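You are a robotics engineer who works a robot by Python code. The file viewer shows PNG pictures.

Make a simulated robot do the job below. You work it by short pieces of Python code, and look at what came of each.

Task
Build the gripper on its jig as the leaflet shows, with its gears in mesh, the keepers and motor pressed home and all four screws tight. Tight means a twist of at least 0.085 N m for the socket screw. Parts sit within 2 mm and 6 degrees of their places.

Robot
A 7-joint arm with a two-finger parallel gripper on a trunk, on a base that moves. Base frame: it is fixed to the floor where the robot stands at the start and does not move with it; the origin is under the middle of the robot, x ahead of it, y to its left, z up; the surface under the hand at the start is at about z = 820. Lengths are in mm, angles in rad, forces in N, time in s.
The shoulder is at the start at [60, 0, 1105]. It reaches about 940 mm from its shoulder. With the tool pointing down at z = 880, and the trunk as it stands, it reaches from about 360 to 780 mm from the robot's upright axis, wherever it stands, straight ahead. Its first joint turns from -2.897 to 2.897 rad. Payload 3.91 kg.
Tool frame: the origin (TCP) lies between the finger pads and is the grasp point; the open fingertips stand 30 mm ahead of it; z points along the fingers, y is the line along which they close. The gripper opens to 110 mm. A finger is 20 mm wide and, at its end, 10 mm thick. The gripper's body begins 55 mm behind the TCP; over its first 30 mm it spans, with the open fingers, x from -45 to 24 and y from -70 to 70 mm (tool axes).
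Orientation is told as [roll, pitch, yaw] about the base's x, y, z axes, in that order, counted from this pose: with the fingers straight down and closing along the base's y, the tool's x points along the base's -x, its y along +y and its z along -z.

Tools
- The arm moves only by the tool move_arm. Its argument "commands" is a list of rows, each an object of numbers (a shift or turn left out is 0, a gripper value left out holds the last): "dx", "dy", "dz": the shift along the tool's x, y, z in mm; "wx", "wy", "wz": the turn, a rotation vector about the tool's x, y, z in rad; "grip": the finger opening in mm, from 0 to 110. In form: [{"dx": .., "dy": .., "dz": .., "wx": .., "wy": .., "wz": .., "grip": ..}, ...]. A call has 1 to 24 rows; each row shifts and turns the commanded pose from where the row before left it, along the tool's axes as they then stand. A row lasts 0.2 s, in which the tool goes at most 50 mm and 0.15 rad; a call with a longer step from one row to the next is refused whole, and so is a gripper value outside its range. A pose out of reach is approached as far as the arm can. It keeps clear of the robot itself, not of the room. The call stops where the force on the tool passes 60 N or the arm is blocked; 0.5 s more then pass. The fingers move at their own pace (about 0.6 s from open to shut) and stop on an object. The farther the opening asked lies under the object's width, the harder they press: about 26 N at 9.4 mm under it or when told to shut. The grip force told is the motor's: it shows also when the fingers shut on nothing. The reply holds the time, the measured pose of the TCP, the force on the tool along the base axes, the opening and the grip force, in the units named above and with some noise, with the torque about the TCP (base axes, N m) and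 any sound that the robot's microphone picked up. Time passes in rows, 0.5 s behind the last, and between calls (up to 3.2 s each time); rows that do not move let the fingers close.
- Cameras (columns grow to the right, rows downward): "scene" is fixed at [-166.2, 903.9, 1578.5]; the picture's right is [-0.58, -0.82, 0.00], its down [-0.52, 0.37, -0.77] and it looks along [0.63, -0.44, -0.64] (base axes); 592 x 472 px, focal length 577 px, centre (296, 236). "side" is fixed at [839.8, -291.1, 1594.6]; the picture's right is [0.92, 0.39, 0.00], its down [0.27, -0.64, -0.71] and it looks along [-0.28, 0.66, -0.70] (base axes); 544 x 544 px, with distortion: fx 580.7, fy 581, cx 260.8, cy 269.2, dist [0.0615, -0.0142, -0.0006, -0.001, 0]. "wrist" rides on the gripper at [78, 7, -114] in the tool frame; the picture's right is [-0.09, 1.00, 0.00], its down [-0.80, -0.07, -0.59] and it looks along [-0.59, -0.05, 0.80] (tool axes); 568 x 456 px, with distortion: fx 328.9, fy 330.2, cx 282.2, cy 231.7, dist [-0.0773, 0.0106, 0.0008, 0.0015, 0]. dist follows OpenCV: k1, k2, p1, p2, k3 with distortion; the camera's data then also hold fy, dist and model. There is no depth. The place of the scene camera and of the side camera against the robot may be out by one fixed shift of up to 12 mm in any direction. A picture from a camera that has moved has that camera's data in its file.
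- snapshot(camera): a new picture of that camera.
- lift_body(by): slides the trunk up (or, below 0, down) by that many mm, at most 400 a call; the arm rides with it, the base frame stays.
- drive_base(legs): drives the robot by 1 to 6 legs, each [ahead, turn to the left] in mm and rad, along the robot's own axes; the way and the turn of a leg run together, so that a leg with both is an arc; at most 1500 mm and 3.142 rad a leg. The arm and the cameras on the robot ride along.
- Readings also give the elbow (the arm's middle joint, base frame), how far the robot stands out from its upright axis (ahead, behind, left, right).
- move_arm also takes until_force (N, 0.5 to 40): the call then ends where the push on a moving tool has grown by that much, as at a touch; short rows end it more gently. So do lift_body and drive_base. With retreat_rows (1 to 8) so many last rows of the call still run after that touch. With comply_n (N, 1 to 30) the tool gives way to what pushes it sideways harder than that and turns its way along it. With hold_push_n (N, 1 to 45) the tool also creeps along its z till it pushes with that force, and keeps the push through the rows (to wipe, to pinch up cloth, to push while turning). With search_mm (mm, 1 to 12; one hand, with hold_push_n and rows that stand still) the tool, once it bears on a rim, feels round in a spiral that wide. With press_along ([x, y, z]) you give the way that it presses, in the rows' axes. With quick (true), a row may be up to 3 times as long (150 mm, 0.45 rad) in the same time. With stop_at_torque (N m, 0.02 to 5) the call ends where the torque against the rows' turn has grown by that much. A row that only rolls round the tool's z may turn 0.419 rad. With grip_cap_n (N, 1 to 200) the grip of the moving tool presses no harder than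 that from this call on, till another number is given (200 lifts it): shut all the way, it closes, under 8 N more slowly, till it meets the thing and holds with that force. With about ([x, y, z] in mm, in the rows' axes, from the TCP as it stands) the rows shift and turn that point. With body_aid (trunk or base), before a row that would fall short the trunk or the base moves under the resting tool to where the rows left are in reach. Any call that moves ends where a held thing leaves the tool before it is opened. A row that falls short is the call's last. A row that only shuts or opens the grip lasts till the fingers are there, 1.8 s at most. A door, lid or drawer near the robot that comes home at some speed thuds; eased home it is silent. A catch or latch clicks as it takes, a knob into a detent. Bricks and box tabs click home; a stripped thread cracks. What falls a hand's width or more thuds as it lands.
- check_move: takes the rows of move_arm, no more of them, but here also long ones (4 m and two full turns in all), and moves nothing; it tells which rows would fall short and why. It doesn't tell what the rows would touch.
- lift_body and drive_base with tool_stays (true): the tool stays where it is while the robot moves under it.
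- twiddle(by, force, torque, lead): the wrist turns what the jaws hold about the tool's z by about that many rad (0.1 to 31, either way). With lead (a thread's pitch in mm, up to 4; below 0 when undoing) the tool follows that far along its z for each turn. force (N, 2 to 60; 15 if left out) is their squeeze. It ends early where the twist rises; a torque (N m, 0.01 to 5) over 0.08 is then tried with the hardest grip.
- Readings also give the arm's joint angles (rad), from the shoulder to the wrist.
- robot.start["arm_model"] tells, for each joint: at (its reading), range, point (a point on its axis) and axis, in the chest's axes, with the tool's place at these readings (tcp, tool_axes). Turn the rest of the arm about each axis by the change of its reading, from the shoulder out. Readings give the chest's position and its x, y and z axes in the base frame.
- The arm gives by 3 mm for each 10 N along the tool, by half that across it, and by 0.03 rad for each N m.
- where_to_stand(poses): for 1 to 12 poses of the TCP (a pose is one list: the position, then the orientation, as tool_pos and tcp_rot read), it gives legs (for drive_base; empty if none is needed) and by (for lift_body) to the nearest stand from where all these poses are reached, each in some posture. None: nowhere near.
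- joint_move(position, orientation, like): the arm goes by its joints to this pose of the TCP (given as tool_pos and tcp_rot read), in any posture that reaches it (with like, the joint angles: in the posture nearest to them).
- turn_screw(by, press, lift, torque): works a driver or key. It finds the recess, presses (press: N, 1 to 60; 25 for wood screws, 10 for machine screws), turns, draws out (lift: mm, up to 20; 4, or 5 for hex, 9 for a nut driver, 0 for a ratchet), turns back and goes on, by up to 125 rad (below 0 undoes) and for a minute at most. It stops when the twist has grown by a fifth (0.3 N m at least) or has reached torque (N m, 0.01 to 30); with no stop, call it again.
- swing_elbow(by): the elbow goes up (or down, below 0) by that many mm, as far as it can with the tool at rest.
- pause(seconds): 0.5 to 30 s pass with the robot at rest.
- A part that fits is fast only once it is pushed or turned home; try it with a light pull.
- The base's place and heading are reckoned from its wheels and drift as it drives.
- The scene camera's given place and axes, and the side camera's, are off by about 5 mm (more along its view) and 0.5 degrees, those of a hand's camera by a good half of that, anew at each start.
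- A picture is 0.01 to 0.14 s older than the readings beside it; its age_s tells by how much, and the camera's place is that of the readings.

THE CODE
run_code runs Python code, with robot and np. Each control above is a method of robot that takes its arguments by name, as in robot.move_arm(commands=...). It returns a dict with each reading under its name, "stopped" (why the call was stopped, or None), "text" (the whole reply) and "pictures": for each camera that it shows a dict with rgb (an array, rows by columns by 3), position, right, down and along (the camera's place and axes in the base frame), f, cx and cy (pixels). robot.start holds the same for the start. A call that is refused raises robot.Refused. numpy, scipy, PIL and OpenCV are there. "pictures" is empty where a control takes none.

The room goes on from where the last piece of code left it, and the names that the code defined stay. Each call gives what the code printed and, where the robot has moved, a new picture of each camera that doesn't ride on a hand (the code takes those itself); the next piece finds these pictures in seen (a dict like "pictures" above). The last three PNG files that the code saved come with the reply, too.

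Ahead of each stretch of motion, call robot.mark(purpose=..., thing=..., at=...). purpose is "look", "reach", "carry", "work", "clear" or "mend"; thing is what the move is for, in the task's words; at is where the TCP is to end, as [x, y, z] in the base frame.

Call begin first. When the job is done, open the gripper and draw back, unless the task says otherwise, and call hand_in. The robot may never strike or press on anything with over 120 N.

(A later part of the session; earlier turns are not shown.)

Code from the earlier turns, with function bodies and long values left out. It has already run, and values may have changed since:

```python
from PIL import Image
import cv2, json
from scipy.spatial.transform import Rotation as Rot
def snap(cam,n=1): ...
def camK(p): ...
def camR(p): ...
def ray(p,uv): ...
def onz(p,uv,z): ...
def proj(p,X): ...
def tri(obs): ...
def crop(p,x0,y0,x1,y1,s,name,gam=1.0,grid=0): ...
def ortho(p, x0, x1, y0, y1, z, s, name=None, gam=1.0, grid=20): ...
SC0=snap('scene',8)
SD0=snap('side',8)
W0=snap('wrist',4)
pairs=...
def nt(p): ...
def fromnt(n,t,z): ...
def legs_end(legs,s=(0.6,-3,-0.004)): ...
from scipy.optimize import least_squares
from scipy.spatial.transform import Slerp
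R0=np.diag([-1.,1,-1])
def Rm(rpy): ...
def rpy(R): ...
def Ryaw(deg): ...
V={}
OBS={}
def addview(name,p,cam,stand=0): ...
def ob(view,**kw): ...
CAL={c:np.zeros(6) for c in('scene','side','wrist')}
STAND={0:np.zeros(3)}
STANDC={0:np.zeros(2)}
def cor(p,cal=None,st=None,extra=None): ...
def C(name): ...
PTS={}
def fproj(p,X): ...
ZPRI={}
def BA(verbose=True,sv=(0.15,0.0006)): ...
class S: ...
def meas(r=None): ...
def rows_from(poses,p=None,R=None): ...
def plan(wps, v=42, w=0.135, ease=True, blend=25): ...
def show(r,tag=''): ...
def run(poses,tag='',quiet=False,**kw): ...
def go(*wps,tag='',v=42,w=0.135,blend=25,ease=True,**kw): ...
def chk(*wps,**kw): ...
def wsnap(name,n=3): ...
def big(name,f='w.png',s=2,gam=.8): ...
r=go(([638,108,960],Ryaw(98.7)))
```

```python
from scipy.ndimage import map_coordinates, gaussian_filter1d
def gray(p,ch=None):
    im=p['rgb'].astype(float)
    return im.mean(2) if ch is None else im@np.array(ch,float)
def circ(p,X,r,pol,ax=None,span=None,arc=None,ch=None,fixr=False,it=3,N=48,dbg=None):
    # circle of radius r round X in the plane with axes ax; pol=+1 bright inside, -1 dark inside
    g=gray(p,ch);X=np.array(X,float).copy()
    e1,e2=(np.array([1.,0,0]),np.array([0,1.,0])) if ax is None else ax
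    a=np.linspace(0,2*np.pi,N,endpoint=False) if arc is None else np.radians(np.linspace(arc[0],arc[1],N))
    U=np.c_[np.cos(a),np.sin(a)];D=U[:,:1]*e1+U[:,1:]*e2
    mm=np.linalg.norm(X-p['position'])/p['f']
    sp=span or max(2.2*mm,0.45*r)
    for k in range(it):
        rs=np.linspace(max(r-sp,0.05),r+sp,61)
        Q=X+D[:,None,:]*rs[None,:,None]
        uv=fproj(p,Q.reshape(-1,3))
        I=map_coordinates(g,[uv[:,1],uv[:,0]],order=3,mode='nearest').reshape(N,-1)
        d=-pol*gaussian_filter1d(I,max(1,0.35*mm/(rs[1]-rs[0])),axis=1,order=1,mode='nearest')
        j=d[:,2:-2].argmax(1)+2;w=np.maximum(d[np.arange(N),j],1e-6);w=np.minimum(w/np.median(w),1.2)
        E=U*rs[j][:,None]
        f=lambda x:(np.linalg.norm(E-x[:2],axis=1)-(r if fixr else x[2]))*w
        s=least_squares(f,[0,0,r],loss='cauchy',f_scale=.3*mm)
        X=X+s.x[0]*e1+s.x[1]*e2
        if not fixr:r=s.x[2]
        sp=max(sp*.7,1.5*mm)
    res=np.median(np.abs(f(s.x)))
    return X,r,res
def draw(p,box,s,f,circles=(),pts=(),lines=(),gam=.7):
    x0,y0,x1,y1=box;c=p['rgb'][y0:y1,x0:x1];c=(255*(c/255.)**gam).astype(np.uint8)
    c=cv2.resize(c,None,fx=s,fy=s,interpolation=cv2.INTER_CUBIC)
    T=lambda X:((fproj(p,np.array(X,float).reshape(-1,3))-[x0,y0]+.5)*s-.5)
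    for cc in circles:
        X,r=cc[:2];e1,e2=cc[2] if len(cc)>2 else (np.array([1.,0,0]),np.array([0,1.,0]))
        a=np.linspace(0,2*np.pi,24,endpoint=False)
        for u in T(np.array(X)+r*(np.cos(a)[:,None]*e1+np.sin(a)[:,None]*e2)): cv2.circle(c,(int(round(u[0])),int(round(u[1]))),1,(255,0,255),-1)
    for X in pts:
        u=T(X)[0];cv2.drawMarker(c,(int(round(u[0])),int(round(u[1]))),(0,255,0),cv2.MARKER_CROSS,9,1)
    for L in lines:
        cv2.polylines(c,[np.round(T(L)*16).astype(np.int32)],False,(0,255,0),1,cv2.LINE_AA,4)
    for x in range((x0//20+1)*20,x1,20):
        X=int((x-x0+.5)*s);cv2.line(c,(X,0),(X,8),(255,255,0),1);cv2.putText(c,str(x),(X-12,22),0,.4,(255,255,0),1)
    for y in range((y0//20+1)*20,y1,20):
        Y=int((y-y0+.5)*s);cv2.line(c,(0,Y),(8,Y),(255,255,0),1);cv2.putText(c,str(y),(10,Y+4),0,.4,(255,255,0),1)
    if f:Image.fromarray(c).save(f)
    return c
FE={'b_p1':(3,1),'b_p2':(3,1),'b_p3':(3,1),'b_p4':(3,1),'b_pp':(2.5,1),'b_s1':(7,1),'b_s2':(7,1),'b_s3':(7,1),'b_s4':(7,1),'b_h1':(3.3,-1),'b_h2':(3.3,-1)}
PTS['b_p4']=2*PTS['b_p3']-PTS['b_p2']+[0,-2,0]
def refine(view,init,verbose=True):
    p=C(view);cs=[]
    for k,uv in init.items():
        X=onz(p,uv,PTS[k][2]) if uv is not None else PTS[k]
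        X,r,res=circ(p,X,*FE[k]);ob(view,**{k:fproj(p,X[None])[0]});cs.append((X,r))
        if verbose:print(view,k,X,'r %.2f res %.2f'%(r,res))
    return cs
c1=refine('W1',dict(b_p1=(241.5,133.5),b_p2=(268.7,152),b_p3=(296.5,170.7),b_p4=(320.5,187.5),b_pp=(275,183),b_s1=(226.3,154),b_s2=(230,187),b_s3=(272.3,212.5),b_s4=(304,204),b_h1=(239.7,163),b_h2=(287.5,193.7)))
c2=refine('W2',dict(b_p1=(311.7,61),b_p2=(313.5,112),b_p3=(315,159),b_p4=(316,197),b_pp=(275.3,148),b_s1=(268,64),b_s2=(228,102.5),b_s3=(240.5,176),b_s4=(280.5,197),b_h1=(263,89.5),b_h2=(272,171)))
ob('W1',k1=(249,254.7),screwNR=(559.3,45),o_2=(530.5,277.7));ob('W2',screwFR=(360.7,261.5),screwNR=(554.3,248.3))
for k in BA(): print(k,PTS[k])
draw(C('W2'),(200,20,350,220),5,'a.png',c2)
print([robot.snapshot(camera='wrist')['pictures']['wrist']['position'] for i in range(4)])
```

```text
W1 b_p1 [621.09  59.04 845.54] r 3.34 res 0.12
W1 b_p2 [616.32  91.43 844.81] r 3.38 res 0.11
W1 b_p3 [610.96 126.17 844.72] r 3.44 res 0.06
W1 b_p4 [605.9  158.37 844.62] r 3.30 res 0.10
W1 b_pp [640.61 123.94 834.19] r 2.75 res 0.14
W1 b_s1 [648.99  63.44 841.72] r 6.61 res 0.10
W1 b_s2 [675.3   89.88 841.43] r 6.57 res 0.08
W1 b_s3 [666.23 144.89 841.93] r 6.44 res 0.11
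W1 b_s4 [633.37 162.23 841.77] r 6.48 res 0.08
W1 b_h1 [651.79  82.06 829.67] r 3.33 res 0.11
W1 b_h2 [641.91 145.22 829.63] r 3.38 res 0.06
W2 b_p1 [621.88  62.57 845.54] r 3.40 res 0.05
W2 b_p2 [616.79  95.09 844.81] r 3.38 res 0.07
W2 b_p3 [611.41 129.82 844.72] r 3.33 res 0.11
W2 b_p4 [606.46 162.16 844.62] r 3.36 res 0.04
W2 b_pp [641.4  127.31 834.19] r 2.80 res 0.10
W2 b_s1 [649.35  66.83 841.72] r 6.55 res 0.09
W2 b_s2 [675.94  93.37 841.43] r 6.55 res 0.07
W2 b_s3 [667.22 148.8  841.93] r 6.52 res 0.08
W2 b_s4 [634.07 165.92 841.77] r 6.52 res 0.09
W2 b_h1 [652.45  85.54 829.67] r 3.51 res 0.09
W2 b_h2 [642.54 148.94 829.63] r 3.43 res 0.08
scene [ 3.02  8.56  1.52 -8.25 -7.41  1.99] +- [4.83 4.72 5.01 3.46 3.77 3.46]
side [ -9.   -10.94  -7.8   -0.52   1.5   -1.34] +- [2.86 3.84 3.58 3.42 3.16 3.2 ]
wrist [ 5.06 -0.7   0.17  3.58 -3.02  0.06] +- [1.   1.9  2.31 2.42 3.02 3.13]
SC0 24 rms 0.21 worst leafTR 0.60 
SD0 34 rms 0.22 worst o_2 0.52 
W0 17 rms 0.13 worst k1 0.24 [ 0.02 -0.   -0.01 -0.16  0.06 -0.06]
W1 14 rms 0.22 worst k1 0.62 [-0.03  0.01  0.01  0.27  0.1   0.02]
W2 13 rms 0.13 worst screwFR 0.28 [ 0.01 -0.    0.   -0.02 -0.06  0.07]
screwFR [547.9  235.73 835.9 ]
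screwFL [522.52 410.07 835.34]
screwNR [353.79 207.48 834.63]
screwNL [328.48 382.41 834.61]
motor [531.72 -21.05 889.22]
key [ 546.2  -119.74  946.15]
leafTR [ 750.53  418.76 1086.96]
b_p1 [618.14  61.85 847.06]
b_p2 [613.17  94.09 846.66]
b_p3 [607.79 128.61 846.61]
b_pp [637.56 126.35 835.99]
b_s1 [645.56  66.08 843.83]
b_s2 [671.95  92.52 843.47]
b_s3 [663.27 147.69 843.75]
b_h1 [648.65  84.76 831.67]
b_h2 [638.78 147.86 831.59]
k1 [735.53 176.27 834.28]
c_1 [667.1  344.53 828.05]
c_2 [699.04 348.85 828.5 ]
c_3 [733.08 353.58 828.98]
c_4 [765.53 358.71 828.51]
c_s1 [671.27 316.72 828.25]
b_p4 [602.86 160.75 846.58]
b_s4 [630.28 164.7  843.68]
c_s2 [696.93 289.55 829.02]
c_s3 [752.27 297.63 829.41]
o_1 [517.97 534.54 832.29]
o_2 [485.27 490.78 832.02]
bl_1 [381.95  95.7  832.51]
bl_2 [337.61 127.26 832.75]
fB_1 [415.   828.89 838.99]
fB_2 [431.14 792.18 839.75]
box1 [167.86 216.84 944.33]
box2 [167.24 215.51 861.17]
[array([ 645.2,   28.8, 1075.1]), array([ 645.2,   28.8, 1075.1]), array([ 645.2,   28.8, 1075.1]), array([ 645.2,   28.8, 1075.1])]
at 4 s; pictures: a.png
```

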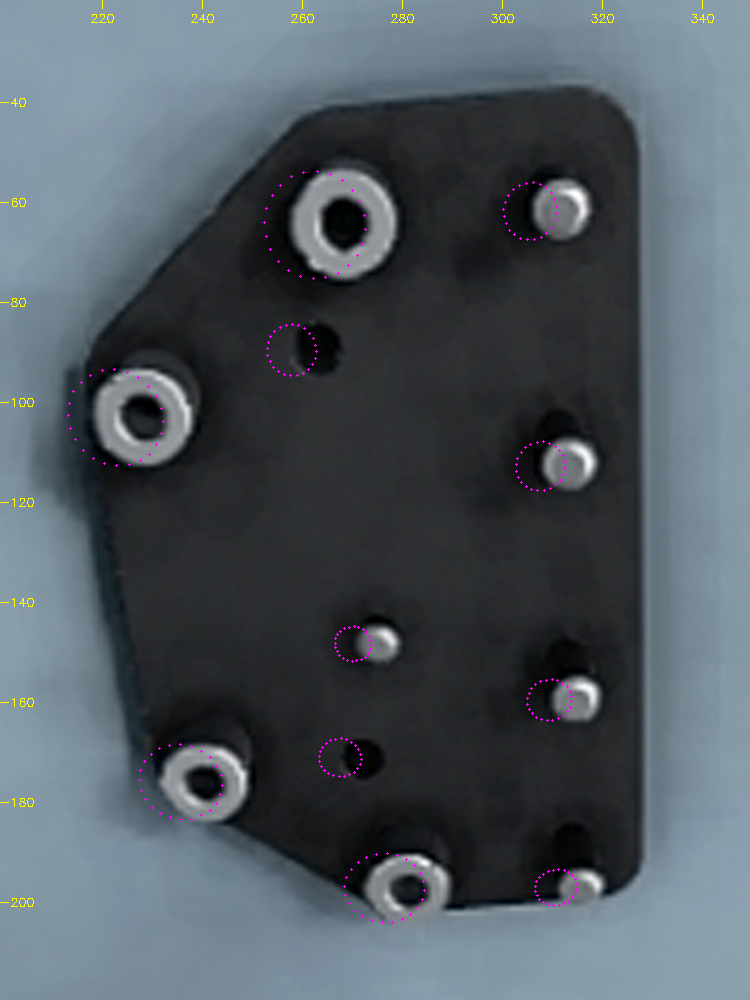

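```python
def TC(p):
    # corrected wrist camera in tool frame
    q=cor(p);tp,tR=p['tp'],p['tR'];o=dict(q)
    o['position']=tR.T@(q['position']-tp)
    for k in('right','down','along'):o[k]=tR.T@q[k]
    return o
W0['tp']=np.array(robot.start['tool_pos']);W0['tR']=Rm(robot.start['tcp_rot'])
for v in('W0','W1','W2'):
    p=V[v];print(p['tR'].T@(p['position']-p['tp']),p['tR'].T@p['right'],(p['tR'].T@camR(p).T).T.round(4).tolist())
tc=TC(V['W1']);print(tc['position'])
def fing(y):return [[10,y,-30],[10,y,30],[-10,y,30],[-10,y,-30]]
a=draw(tc,(110,160,190,260),8,None,lines=[fing(-55)]);b=draw(tc,(370,145,450,245),8,None,lines=[fing(55)])
Image.fromarray(np.hstack([a,b])).save('a.png')
SC2=snap('scene',4);SD2=snap('side',4);addview('SC2',SC2,'scene');addview('SD2',SD2,'side')
tp,tR=meas()
def box3(x0,x1,y0,y1,z0,z1):
    L=[]
    for z in(z0,z1):L.append([[x0,y0,z],[x1,y0,z],[x1,y1,z],[x0,y1,z],[x0,y0,z]])
    for x in(x0,x1):
        for y in(y0,y1):L.append([[x,y,z0],[x,y,z1]])
    return L
LL=[tp+np.array(l)@tR.T for l in box3(-10,10,55,65,0,30)+box3(-10,10,-65,-55,0,30)]
a=draw(C('SC2'),(340,90,420,160),9,None,lines=LL);b=draw(C('SD2'),(180,350,310,420),9,None,lines=LL)
Image.fromarray(np.hstack([a,b])).save('b.png')
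```

```text
[  77.9     6.01 -114.69] [-0.09  1.   -0.  ] [[-0.0891, 0.996, -0.0005], [-0.8006, -0.0719, -0.5949], [-0.5926, -0.0527, 0.8038]]
[  77.05    4.53 -113.56] [-0.09  1.    0.  ] [[-0.089, 0.996, 0.0004], [-0.8008, -0.0713, -0.5947], [-0.5923, -0.0532, 0.804]]
[  78.52    5.14 -114.61] [-0.09  1.    0.  ] [[-0.0886, 0.9961, 0.0], [-0.8008, -0.0712, -0.5947], [-0.5924, -0.0527, 0.8039]]
[  77.06    9.61 -113.01]
at 4 s; pictures: a.png, b.png
```

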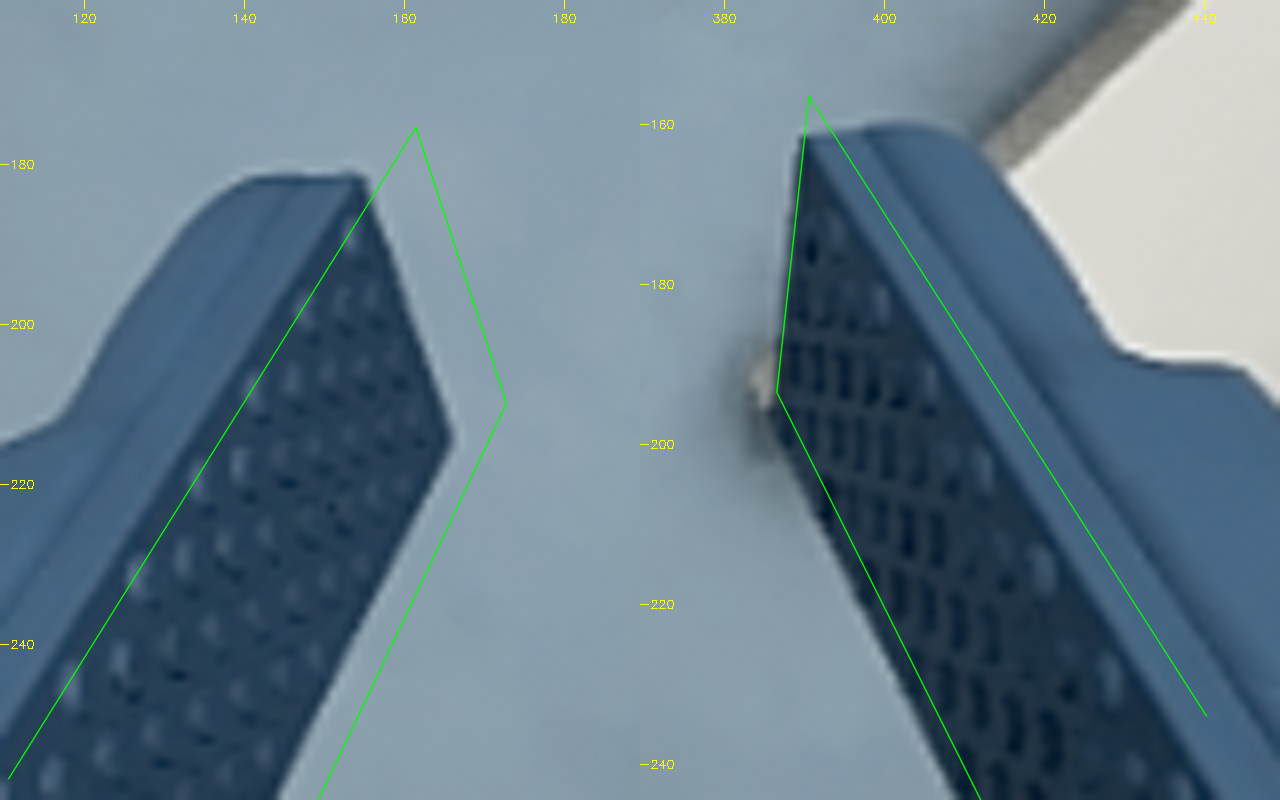

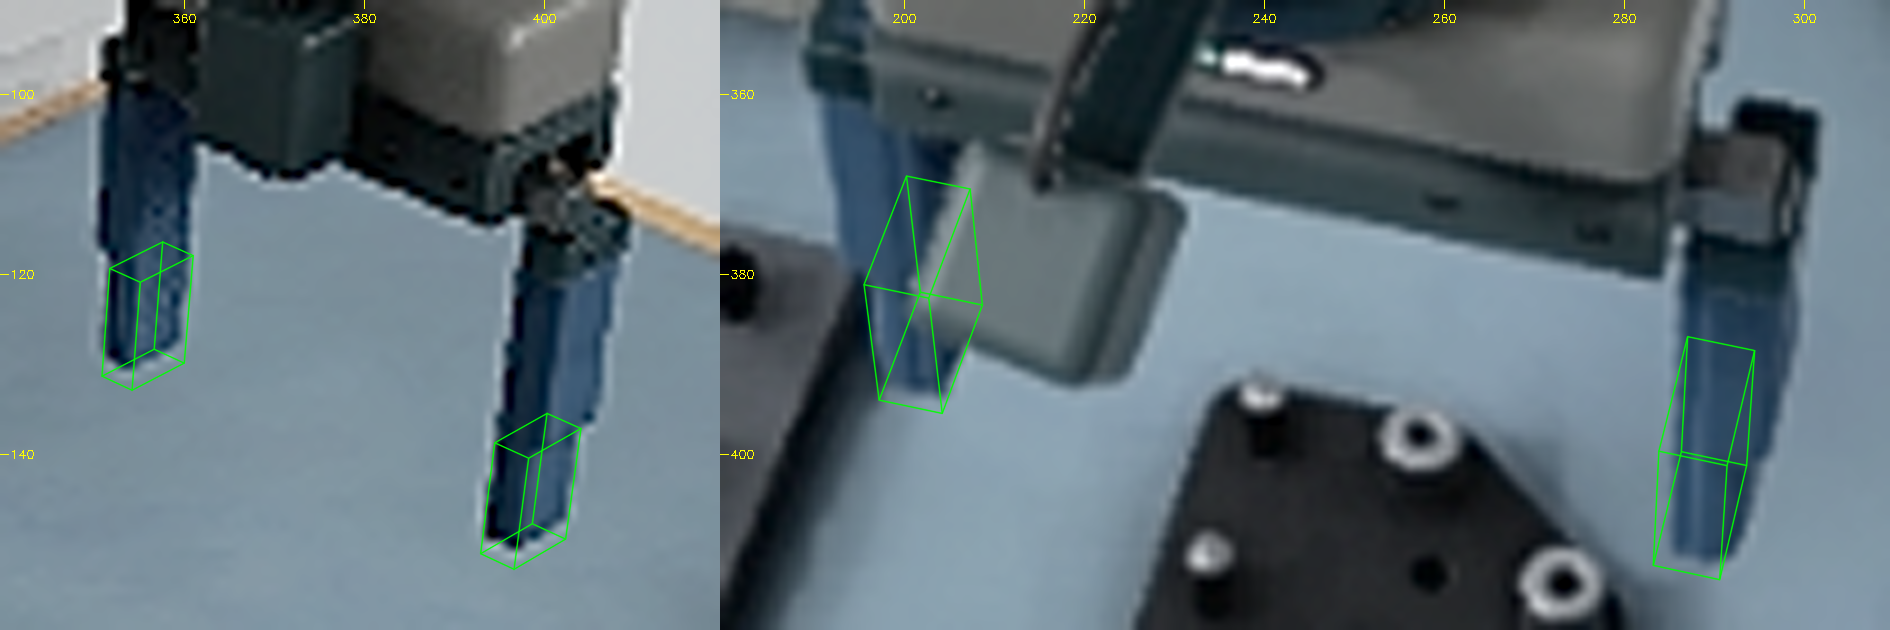

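```python
RCT=np.mean([camR(V[v])@V[v]['tR'] for v in('W0','W1','W2')],0);u,_,vt=np.linalg.svd(RCT);RCT=u@vt  # rows: cam axes in tool frame
PCT=np.array([78,6.5,-114.2])
def hand(p=None):
    p=p or robot.snapshot(camera='wrist')['pictures']['wrist']
    R=camR(p).T@RCT; return np.array(p['position'])-R@PCT,R
for v in('W0','W1','W2'):
    V[v]['tp0']=V[v]['tp'];V[v]['tp'],V[v]['tR']=hand(V[v]);print(V[v]['tp'],np.degrees(rpy(V[v]['tR'])),V[v]['tp0'])
TOBS=[] # (view, handview, toolpoint, uv, sigma)
for X,uv in(([10,-55,30],(154.6,181.3)),([-10,-55,30],(166.1,214.2)),([10,55,30],(389.5,161.4)),([-10,55,30],(385.6,196.6))):TOBS.append(('W1','W1',np.array(X,float),np.array(uv),.7))
for v,h,X,uv in(('SD2','W2',[10,-60,30],(288.8,412.0)),('SD2','W2',[10,60,30],(201.2,393.1)),('SC2','W2',[-10,-55,30],(353.8,130.8)),('SC2','W2',[-10,64,30],(396.8,150.7)),
   ('SC0','W0',[10,64,30],(443.5,112.8)),('SC0','W0',[10,-55,30],(485.7,96.3)),('SD0','W0',[-10,-64,30],(73.8,387))):TOBS.append((v,h,np.array(X,float),np.array(uv),1.))
def BA(verbose=True,sv=(0.15,0.0005)):
    names=[k for k,o in OBS.items() if len(o)>=2]
    X0=np.array([tri([(C(v),uv) for v,uv in OBS[k].items()])[0] for k in names])
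    vs=sorted({v for k in names for v in OBS[k]}); wv=[v for v in vs if V[v]['cam']=='wrist']
    sts=sorted({V[v]['stand'] for v in wv}-{0})
    idx={v:[i for i,k in enumerate(names) if v in OBS[k]] for v in vs}
    uvs={v:np.array([OBS[names[i]][v] for i in idx[v]]) for v in vs}
    cams=['scene','side','wrist']
    n1=18+3*len(sts);n2=n1+6*len(wv)
    def un(x):
        cal={c:x[6*i:6*i+6]*[1,1,1,1e-3,1e-3,1e-3] for i,c in enumerate(cams)}
        st={0:np.zeros(3)};st.update({s:x[18+3*i:21+3*i]*[1,1,1e-3] for i,s in enumerate(sts)})
        ex={v:x[n1+6*i:n1+6*i+6]*[1,1,1,1e-3,1e-3,1e-3] for i,v in enumerate(wv)}
        return cal,st,ex,x[n2:].reshape(-1,3)
    def f(x,split=False):
        cal,st,ex,X=un(x);r={}
        for v in vs:
            p=V[v];q=cor(p,cal[p['cam']],st[p['stand']] if p['cam']=='wrist' else None,ex.get(v))
            r[v]=(fproj(q,X[idx[v]])-uvs[v])
        qs={v:cor(V[v],cal[V[v]['cam']]) for v in {t[0] for t in TOBS}}
        rt=[(fproj(qs[v],(V[h]['tp']+V[h]['tR']@Xt)[None])[0]-uv)/sg for v,h,Xt,uv,sg in TOBS]
        if split: return r,rt
        rr=[r[v].ravel()/0.3 for v in vs]+rt
        for c in cams:
            s=(3,.005) if c=='wrist' else (9,.009)
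            rr+=[cal[c][:3]/s[0],cal[c][3:]/s[1]]
        for s in sts: rr.append(st[s]/[15,15,.03])
        for v in wv: rr+=[ex[v][:3]/sv[0],ex[v][3:]/sv[1]]
        rr.append(np.array([(X[names.index(k),2]-z)/s for k,(z,s) in ZPRI.items() if k in names]))
        return np.concatenate(rr)
    x0=np.r_[np.concatenate([CAL[c]/[1,1,1,1e-3,1e-3,1e-3] for c in cams]),np.concatenate([STAND[s]/[1,1,1e-3] for s in sts]+[np.zeros(0)]),np.zeros(6*len(wv)),X0.ravel()]
    s=least_squares(f,x0,loss='soft_l1',f_scale=2,max_nfev=15)
    cal,st,ex,X=un(s.x);CAL.update(cal);STAND.update(st)
    for k,x in zip(names,X):PTS[k]=x
    cov=np.linalg.inv(s.jac.T@s.jac);sd=np.sqrt(np.diag(cov))
    if verbose:
        for i,c in enumerate(cams):print(c,s.x[6*i:6*i+6],'+-',sd[6*i:6*i+6])
        for q in sts:print('stand',q,st[q]*[1,1,1e3])
        r,rt=f(s.x,True);print('tool',np.array(rt).round(1).tolist())
        for v in vs:
            e=np.linalg.norm(r[v],axis=1);print(v,len(e),'rms %.2f'%np.sqrt((e**2).mean()),'worst',names[idx[v][e.argmax()]],'%.2f'%e.max(),(ex[v]*[1,1,1,1e3,1e3,1e3]) if v in ex else '')
    return names
for k in BA(): print(k,PTS[k])
ortho(C('W2'),580,700,40,190,PTS['b_h1'][2],7,'a.png',.6,10);
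```

```text
[ 486.82   33.45 1087.71] [ 0.08 -0.01 -0.01] [ 486.7   33.9 1087.2]
[ 570.65   62.52 1041.45] [ 0.03  0.18 50.19] [ 568.5   63.1 1042.1]
[639.11 106.7  960.81] [ 0.11  0.06 99.08] [637.7 107.  960.4]
scene [ 4.57 11.38  8.   -8.06 -6.58  3.06] +- [3.73 3.52 3.11 2.64 2.84 2.45]
side [-8.78 -6.7  -1.67 -1.49  2.24  0.21] +- [2.14 2.18 1.78 2.34 2.34 2.26]
wrist [ 4.65 -2.89  5.03  2.68 -5.42  0.75] +- [0.36 0.39 0.46 1.78 1.56 2.18]
tool [[0.1, -1.8], [0.8, 1.1], [-0.4, -0.6], [-0.8, 2.8], [-0.8, 0.0], [-0.1, 0.3], [0.3, -0.2], [-0.5, -0.4], [-0.4, -0.3], [-0.6, 0.4], [0.9, 0.3]]
SC0 24 rms 0.21 worst leafTR 0.55 
SD0 34 rms 0.23 worst o_2 0.54 
W0 17 rms 0.15 worst k1 0.25 [ 0.01  0.04 -0.04 -0.06  0.17  0.09]
W1 14 rms 0.24 worst k1 0.72 [-0.03  0.    0.    0.21  0.02 -0.  ]
W2 13 rms 0.14 worst screwFR 0.33 [ 0.03 -0.04  0.04 -0.01 -0.04  0.01]
screwFR [547.88 235.63 831.75]
screwFL [522.25 409.46 831.37]
screwNR [354.41 207.22 830.57]
screwNL [328.96 381.56 830.62]
motor [532.22 -20.43 884.96]
key [ 546.86 -118.78  941.67]
leafTR [ 749.42  418.46 1082.04]
b_p1 [618.17  62.5  842.91]
b_p2 [613.16  94.58 842.55]
b_p3 [607.75 128.94 842.51]
b_pp [637.38 126.73 831.93]
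b_s1 [645.46  66.75 839.72]
b_s2 [671.66  93.11 839.37]
b_s3 [662.94 148.02 839.64]
b_h1 [648.48  85.35 827.6 ]
b_h2 [638.54 148.15 827.54]
k1 [734.91 176.69 830.19]
c_1 [666.45 344.36 824.14]
c_2 [698.27 348.72 824.59]
c_3 [732.18 353.46 825.12]
c_4 [764.51 358.63 824.64]
c_s1 [670.66 316.64 824.31]
b_p4 [602.79 160.94 842.46]
b_s4 [630.07 164.92 839.55]
c_s2 [696.26 289.57 825.02]
c_s3 [751.39 297.73 825.41]
o_1 [517.48 533.55 828.41]
o_2 [484.98 489.85 828.06]
bl_1 [382.77  95.78 828.42]
bl_2 [338.54 127.17 828.67]
fB_1 [414.32 826.76 835.33]
fB_2 [430.47 790.21 836.06]
box1 [169.24 216.09 939.84]
box2 [168.6  214.84 856.98]
at 4 s; pictures: a.png
```

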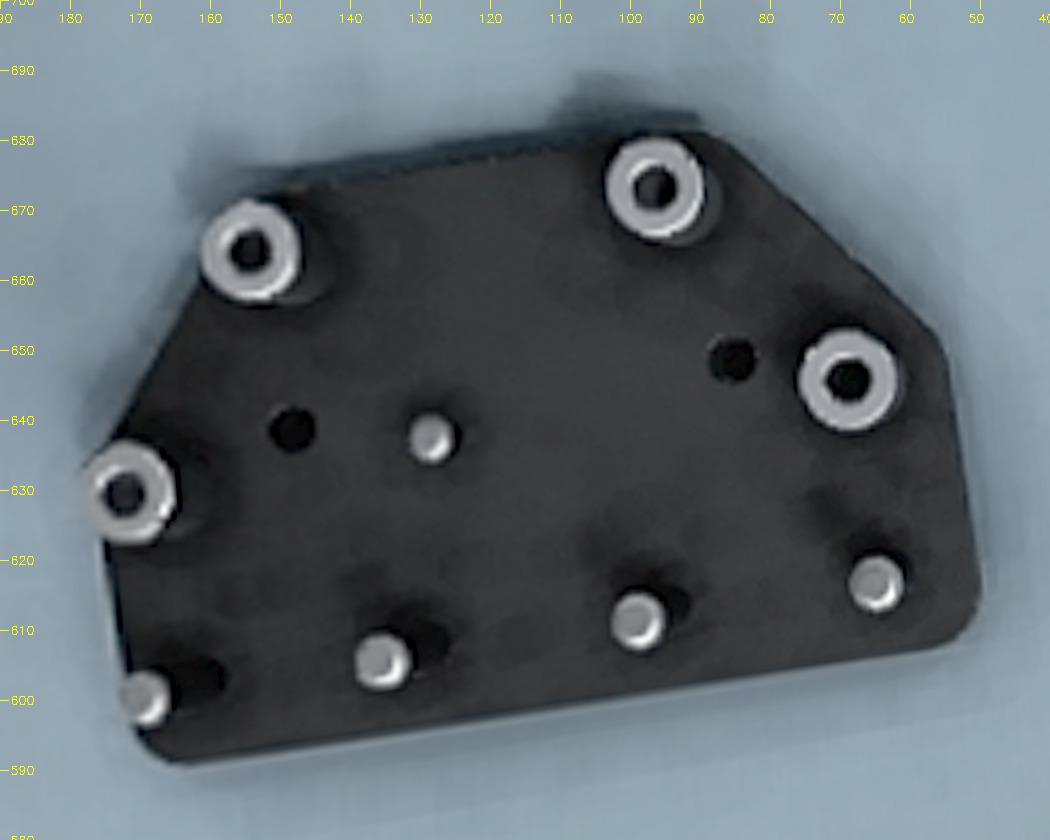

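```python
def st(tag=''):
    p,R=hand();print(tag,'hand',p,np.degrees(rpy(R)),'hand-cmd',p-S.p,np.degrees(Rot.from_matrix(R@S.R.T).as_rotvec()));return p,R
def wsnap(name,n=3):
    p=snap('wrist',n);p['tp'],p['tR']=hand(p);addview(name,p,'wrist',S.stand);return p
r=go(([638.5,116.3,890],Ryaw(98.8),96),([638.5,116.3,852.5],None,None),v=30)
st();wsnap('W3');big('W3','a.png')
```

```text
t 5.6 pos [637.5 116.1 853.1] rot [ 0.11  0.17 98.72] err [-1.  -0.2  0.6] [-0.19  0.09 -0.08] F [-1.3, 0.6, 0.3] T [0.0, -0.01, -0.01] open 95.9 0.0 
   > joints allow a turn about the tool's z of: [5.236, -2.094]
 hand [638.29 115.7  852.89] [ 0.17  0.07 98.79] hand-cmd [-0.21 -0.6   0.39] [-0.09  0.15 -0.01]
at 6 s; pictures: scene, side, a.png
```

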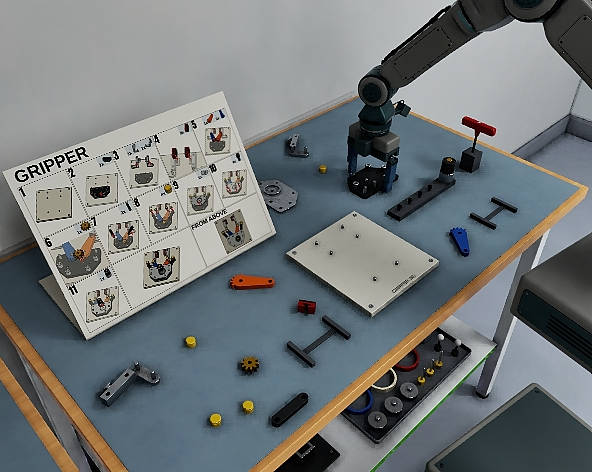

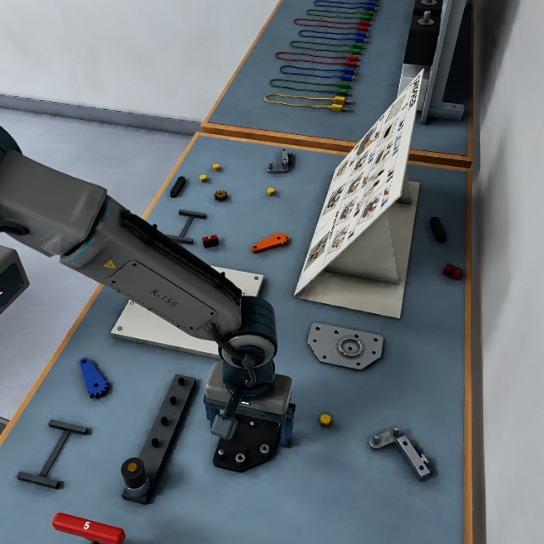

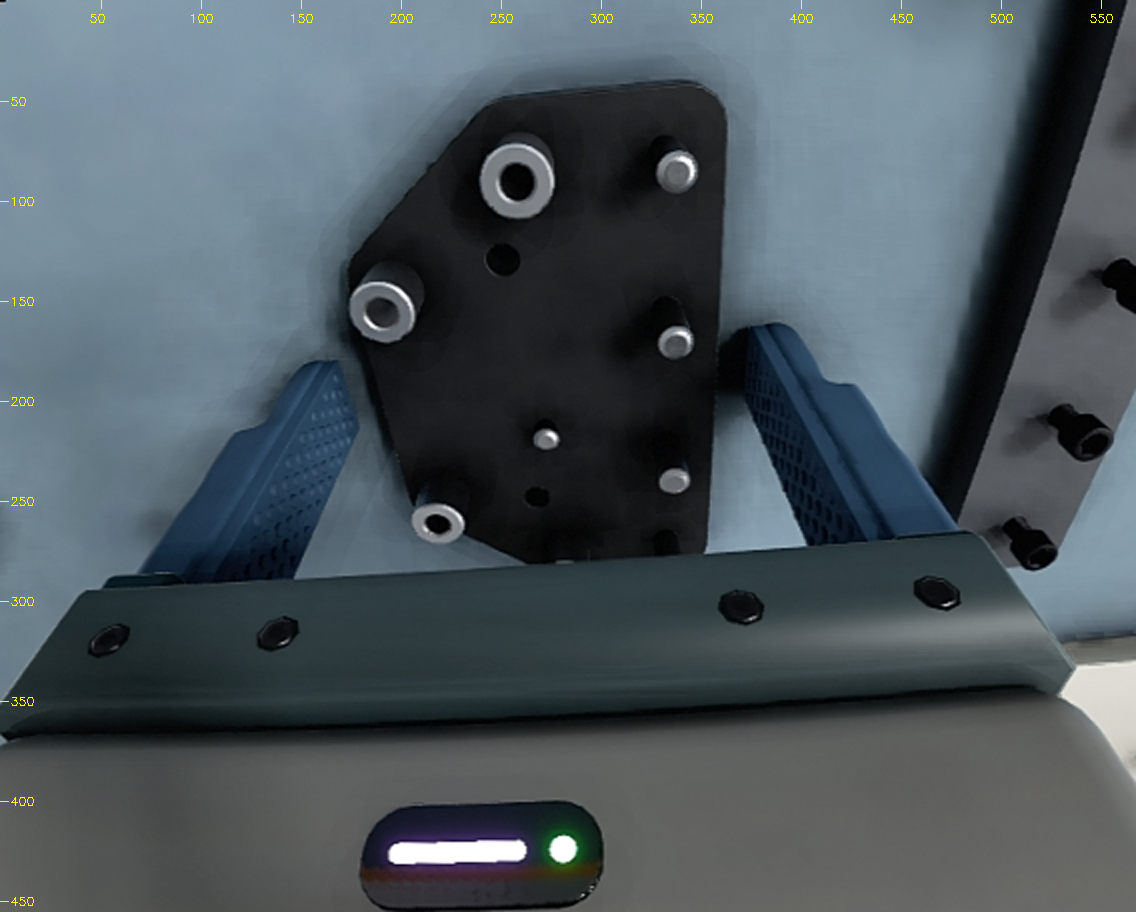

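```python
c3=refine('W3',{k:None for k in('b_p1','b_p2','b_p3','b_pp','b_s1','b_s2','b_s3','b_h1','b_h2')})
draw(C('W3'),(150,30,400,290),4,'a.png',c3)
for k in BA():
    if k[:2] in('b_','sc','c_'):print(k,PTS[k])
```

```text
W3 b_p1 [618.05  62.69 842.91] r 3.24 res 0.07
W3 b_p2 [612.64  94.75 842.55] r 3.48 res 0.05
W3 b_p3 [607.18 129.36 842.51] r 3.49 res 0.07
W3 b_pp [637.21 126.92 831.93] r 2.79 res 0.05
W3 b_s1 [645.22  66.95 839.72] r 6.45 res 0.04
W3 b_s2 [671.4   93.4  839.37] r 6.47 res 0.05
W3 b_s3 [662.69 148.49 839.64] r 6.45 res 0.06
W3 b_h1 [648.13  85.5  827.6 ] r 3.49 res 0.05
W3 b_h2 [638.35 148.28 827.54] r 3.33 res 0.09
scene [ 5.19 10.45  8.77 -7.64 -6.25  2.7 ] +- [3.61 3.36 2.47 2.56 2.78 2.36]
side [-9.07 -6.2  -1.25 -2.15  2.1   0.42] +- [2.   2.1  1.46 2.23 2.24 2.13]
wrist [ 4.5  -2.94  5.08  3.   -6.06  0.37] +- [0.33 0.31 0.43 1.17 1.44 2.05]
tool [[0.1, -1.8], [0.8, 1.2], [-0.2, -0.7], [-0.6, 2.7], [-0.6, 0.2], [-0.1, 0.4], [0.2, -0.2], [-0.5, -0.3], [-0.4, -0.2], [-0.6, 0.4], [0.9, 0.3]]
SC0 24 rms 0.21 worst leafTR 0.55 
SD0 34 rms 0.23 worst o_2 0.54 
W0 17 rms 0.16 worst k1 0.27 [ 0.01  0.03 -0.06 -0.13  0.26  0.07]
W1 14 rms 0.25 worst k1 0.76 [-0.03  0.    0.    0.22  0.03  0.01]
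W2 13 rms 0.17 worst screwFR 0.33 [-0.03  0.    0.05  0.11  0.09  0.09]
W3 9 rms 0.10 worst b_p2 0.16 [ 0.08 -0.03 -0.01 -0.05 -0.1  -0.1 ]
screwFR [547.83 235.53 832.12]
screwFL [522.2  409.21 831.9 ]
screwNR [354.55 207.14 831.03]
screwNL [329.09 381.33 831.15]
b_p1 [618.18  62.65 842.93]
b_p2 [612.97  94.52 843.  ]
b_p3 [607.57 128.83 843.11]
b_pp [637.32 126.77 832.1 ]
b_s1 [645.35  66.84 840.  ]
b_s2 [671.45  93.16 839.74]
b_s3 [662.75 147.98 840.08]
b_h1 [648.28  85.37 827.92]
b_h2 [638.47 148.19 827.65]
c_1 [666.28 344.18 824.63]
c_2 [698.08 348.54 825.09]
c_3 [731.95 353.27 825.63]
c_4 [764.25 358.44 825.16]
c_s1 [670.49 316.48 824.78]
b_p4 [602.7  160.91 842.76]
b_s4 [629.95 164.87 839.88]
c_s2 [696.07 289.44 825.47]
c_s3 [751.15 297.59 825.86]
at 6 s; pictures: a.png
```

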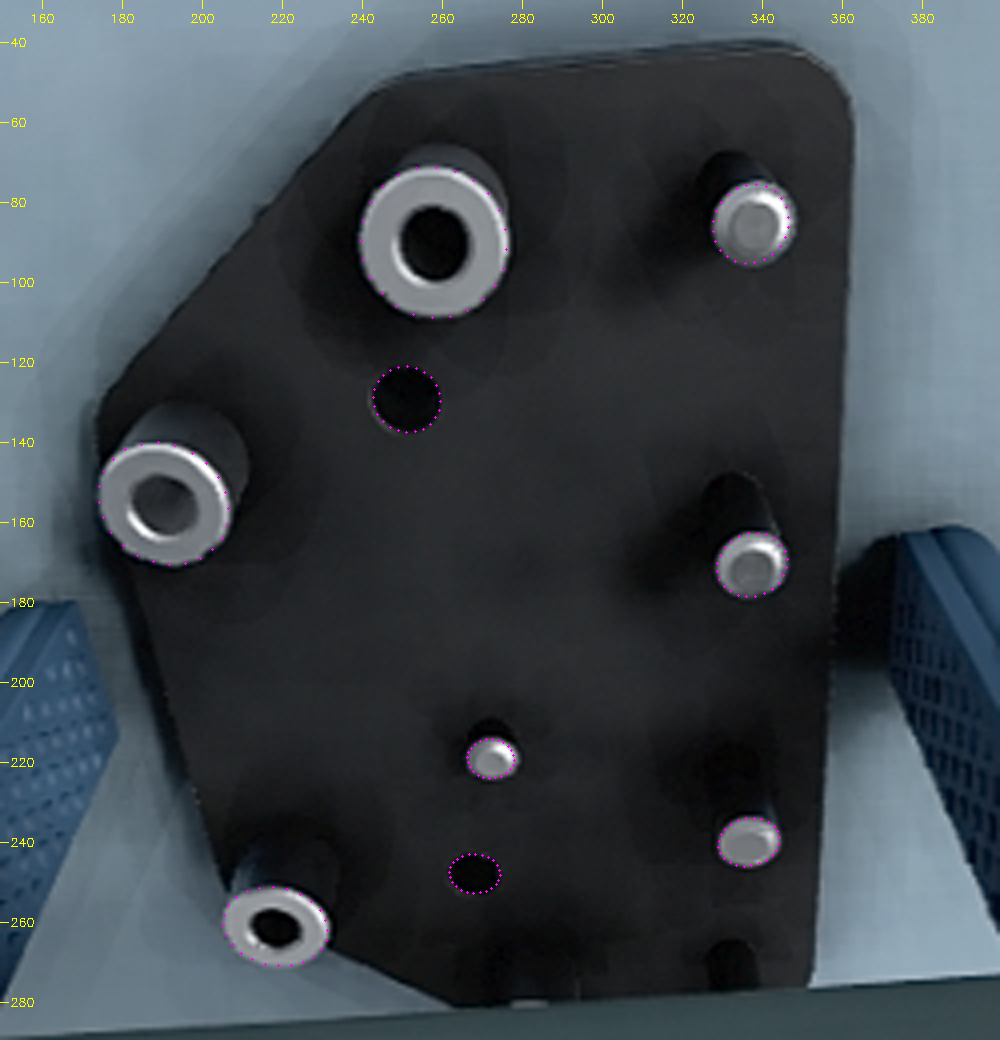

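```python
def grip(g,tag='grip',n=0,**kw):
    ps=[(S.p.copy(),S.R.copy(),g)]+[(S.p.copy(),S.R.copy(),None)]*n
    return run(ps,tag,**kw)
r=run([(S.p+[0,0,-1.3],S.R,None),(S.p+[0,0,-1.3],S.R,60)],'close')
wsnap('W4')
robot.mark(purpose='carry',thing='base plate',at=[385,301,862])
r=go(([636,118,905],Ryaw(95)),([520,220,945],Ryaw(10)),([440,235,935],Ryaw(-45)))
st();wsnap('W5');big('W4','a.png');big('W5','b.png')
```

```text
close t 6.2 pos [638.8 115.  851. ] rot [ 0.    0.17 98.72] err [ 0.3 -1.3 -0.2] [-0.17 -0.03 -0.08] F [-1.0, -0.3, 1.3] T [-0.05, -0.05, -0.04] open 79.8 25.7 
   > joints allow a turn about the tool's z of: [5.236, -2.094]
 t 10.9 pos [439.6 234.5 936.5] rot [  0.11   0.   -45.09] err [-0.4 -0.5  1.5] [ 0.08 -0.08 -0.09] F [-0.2, 0.8, -2.4] T [0.01, -0.02, 0.03] open 79.9 26.4 
   > joints allow a turn about the tool's z of: [2.618, -5.236]
 hand [439.53 234.23 935.53] [  0.11  -0.03 -45.04] hand-cmd [-0.47 -0.77  0.53] [ 0.06 -0.1  -0.04]
at 11 s; pictures: scene, side, a.png, b.png
```

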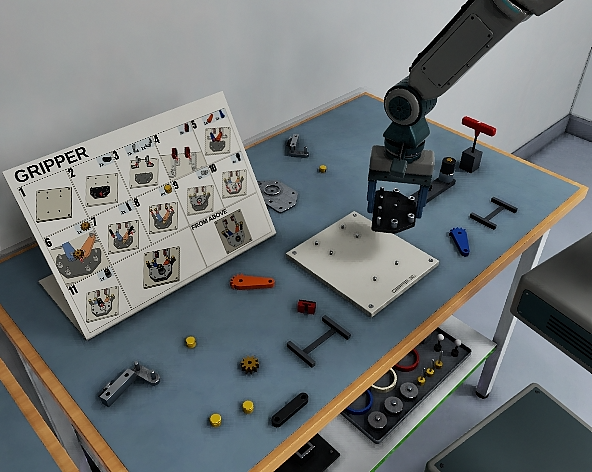

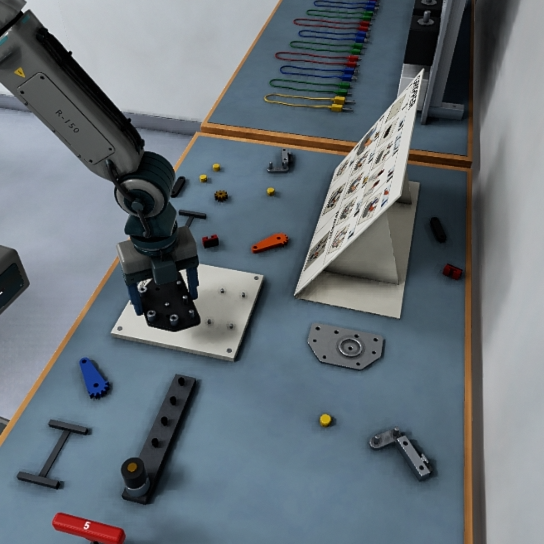

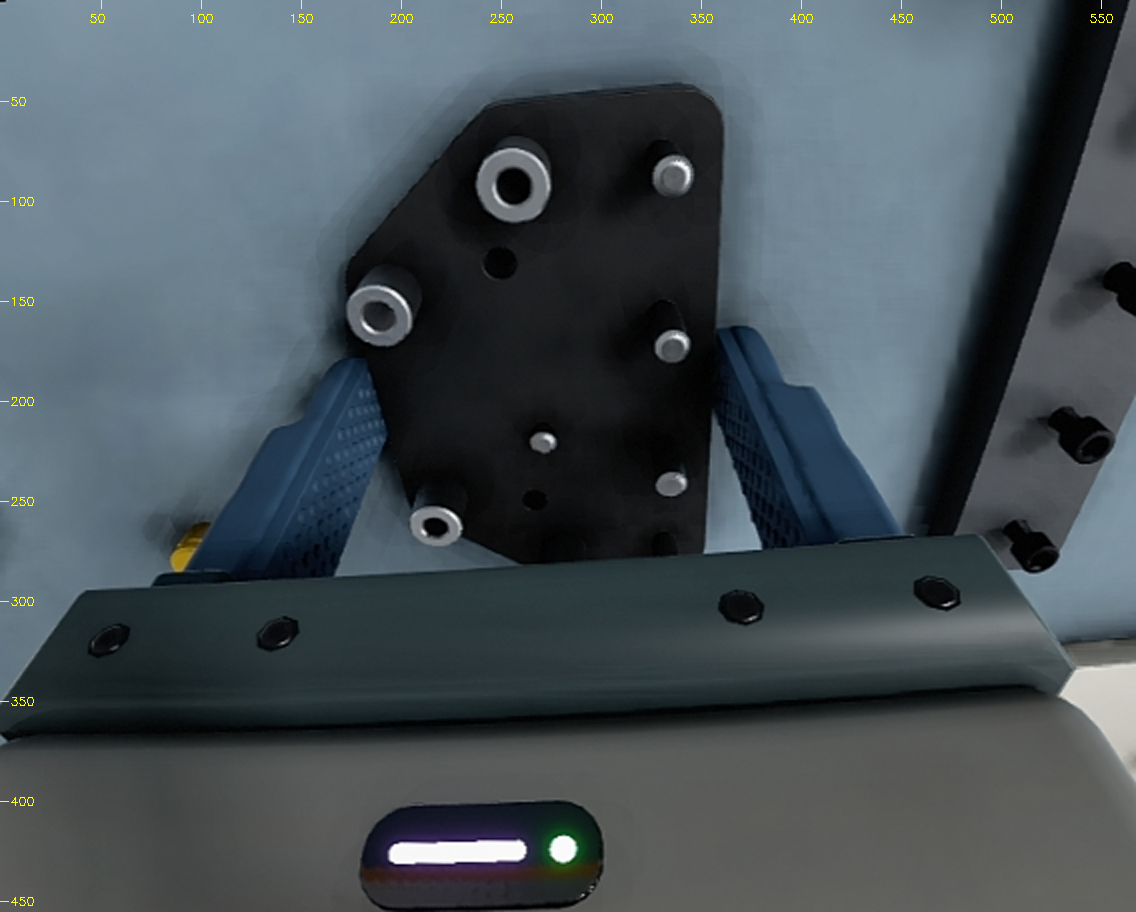

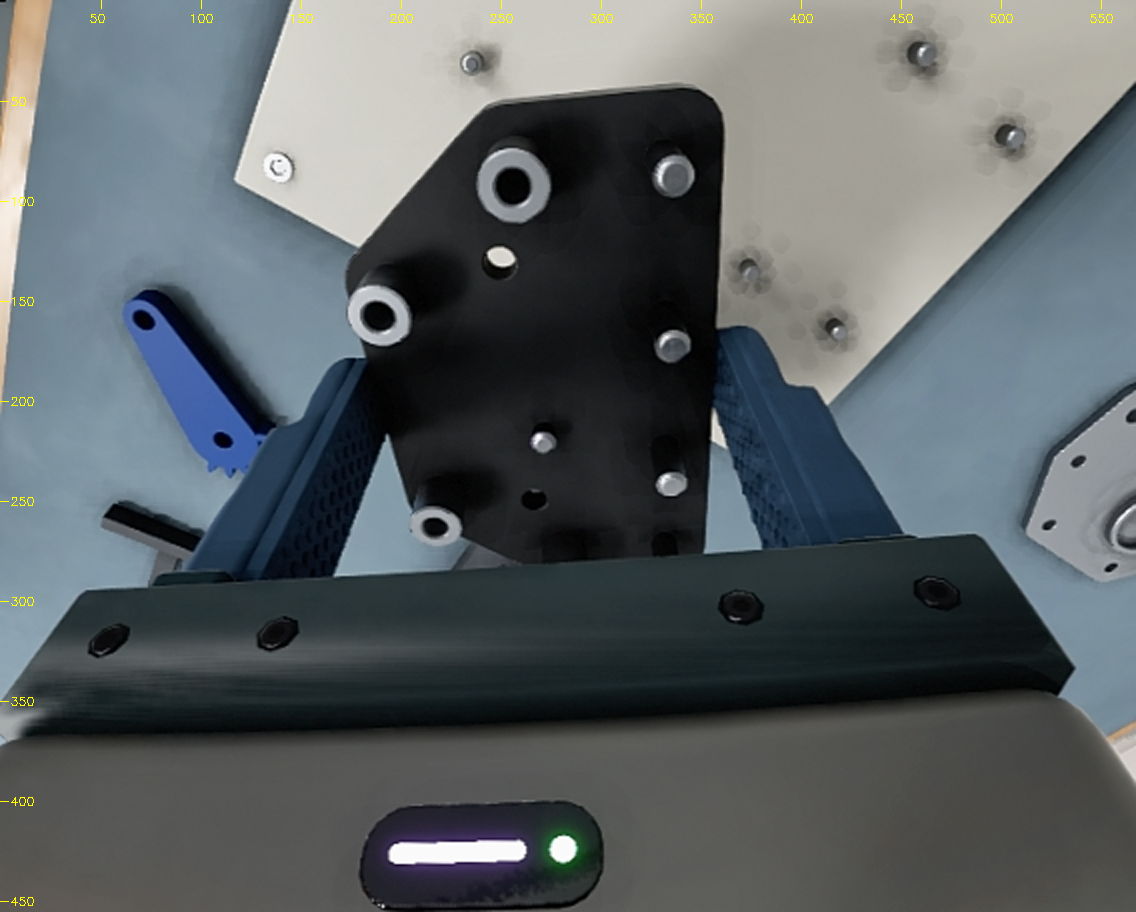

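```python
def tiles(items,f='a.png',h=16,s=10,gam=.8,cols=5):
    ims=[]
    for v,uv in items:
        p=V[v];x0=int(round(uv[0]))-h;y0=int(round(uv[1]))-h
        im=cv2.copyMakeBorder(p['rgb'],h,h,h,h,cv2.BORDER_CONSTANT)[y0+h:y0+3*h,x0+h:x0+3*h]
        c=cv2.resize((255*(im/255.)**gam).astype(np.uint8),None,fx=s,fy=s,interpolation=cv2.INTER_CUBIC)
        for x in range((x0//5+1)*5,x0+2*h,5):
            X=int((x-x0+.5)*s);cv2.line(c,(X,0),(X,6),(255,0,0),1);cv2.putText(c,str(x),(X-12,18),0,.35,(255,0,0),1)
        for y in range((y0//5+1)*5,y0+2*h,5):
            Y=int((y-y0+.5)*s);cv2.line(c,(0,Y),(6,Y),(255,0,0),1);cv2.putText(c,str(y),(8,Y+4),0,.35,(255,0,0),1)
        cv2.putText(c,v,(2*h*s-40,2*h*s-6),0,.5,(255,0,0),1);ims.append(c)
    while len(ims)%cols:ims.append(ims[0]*0)
    Image.fromarray(np.vstack([np.hstack(ims[i:i+cols]) for i in range(0,len(ims),cols)])).save(f)
tiles([('W5',(235,31)),('W5',(461,27)),('W5',(505,68)),('W5',(375,135)),('W5',(417,165)),('W5',(139,83)),('W1',(552,118)),('W1',(465,188)),('W1',(500,221)),('W1',(559,45)),('W0',(509,71)),('W0',(504,108)),('W0',(457,126)),('W2',(361,261)),('W2',(554,248))],h=14)
```

```text
at 11 s; pictures: a.png
```

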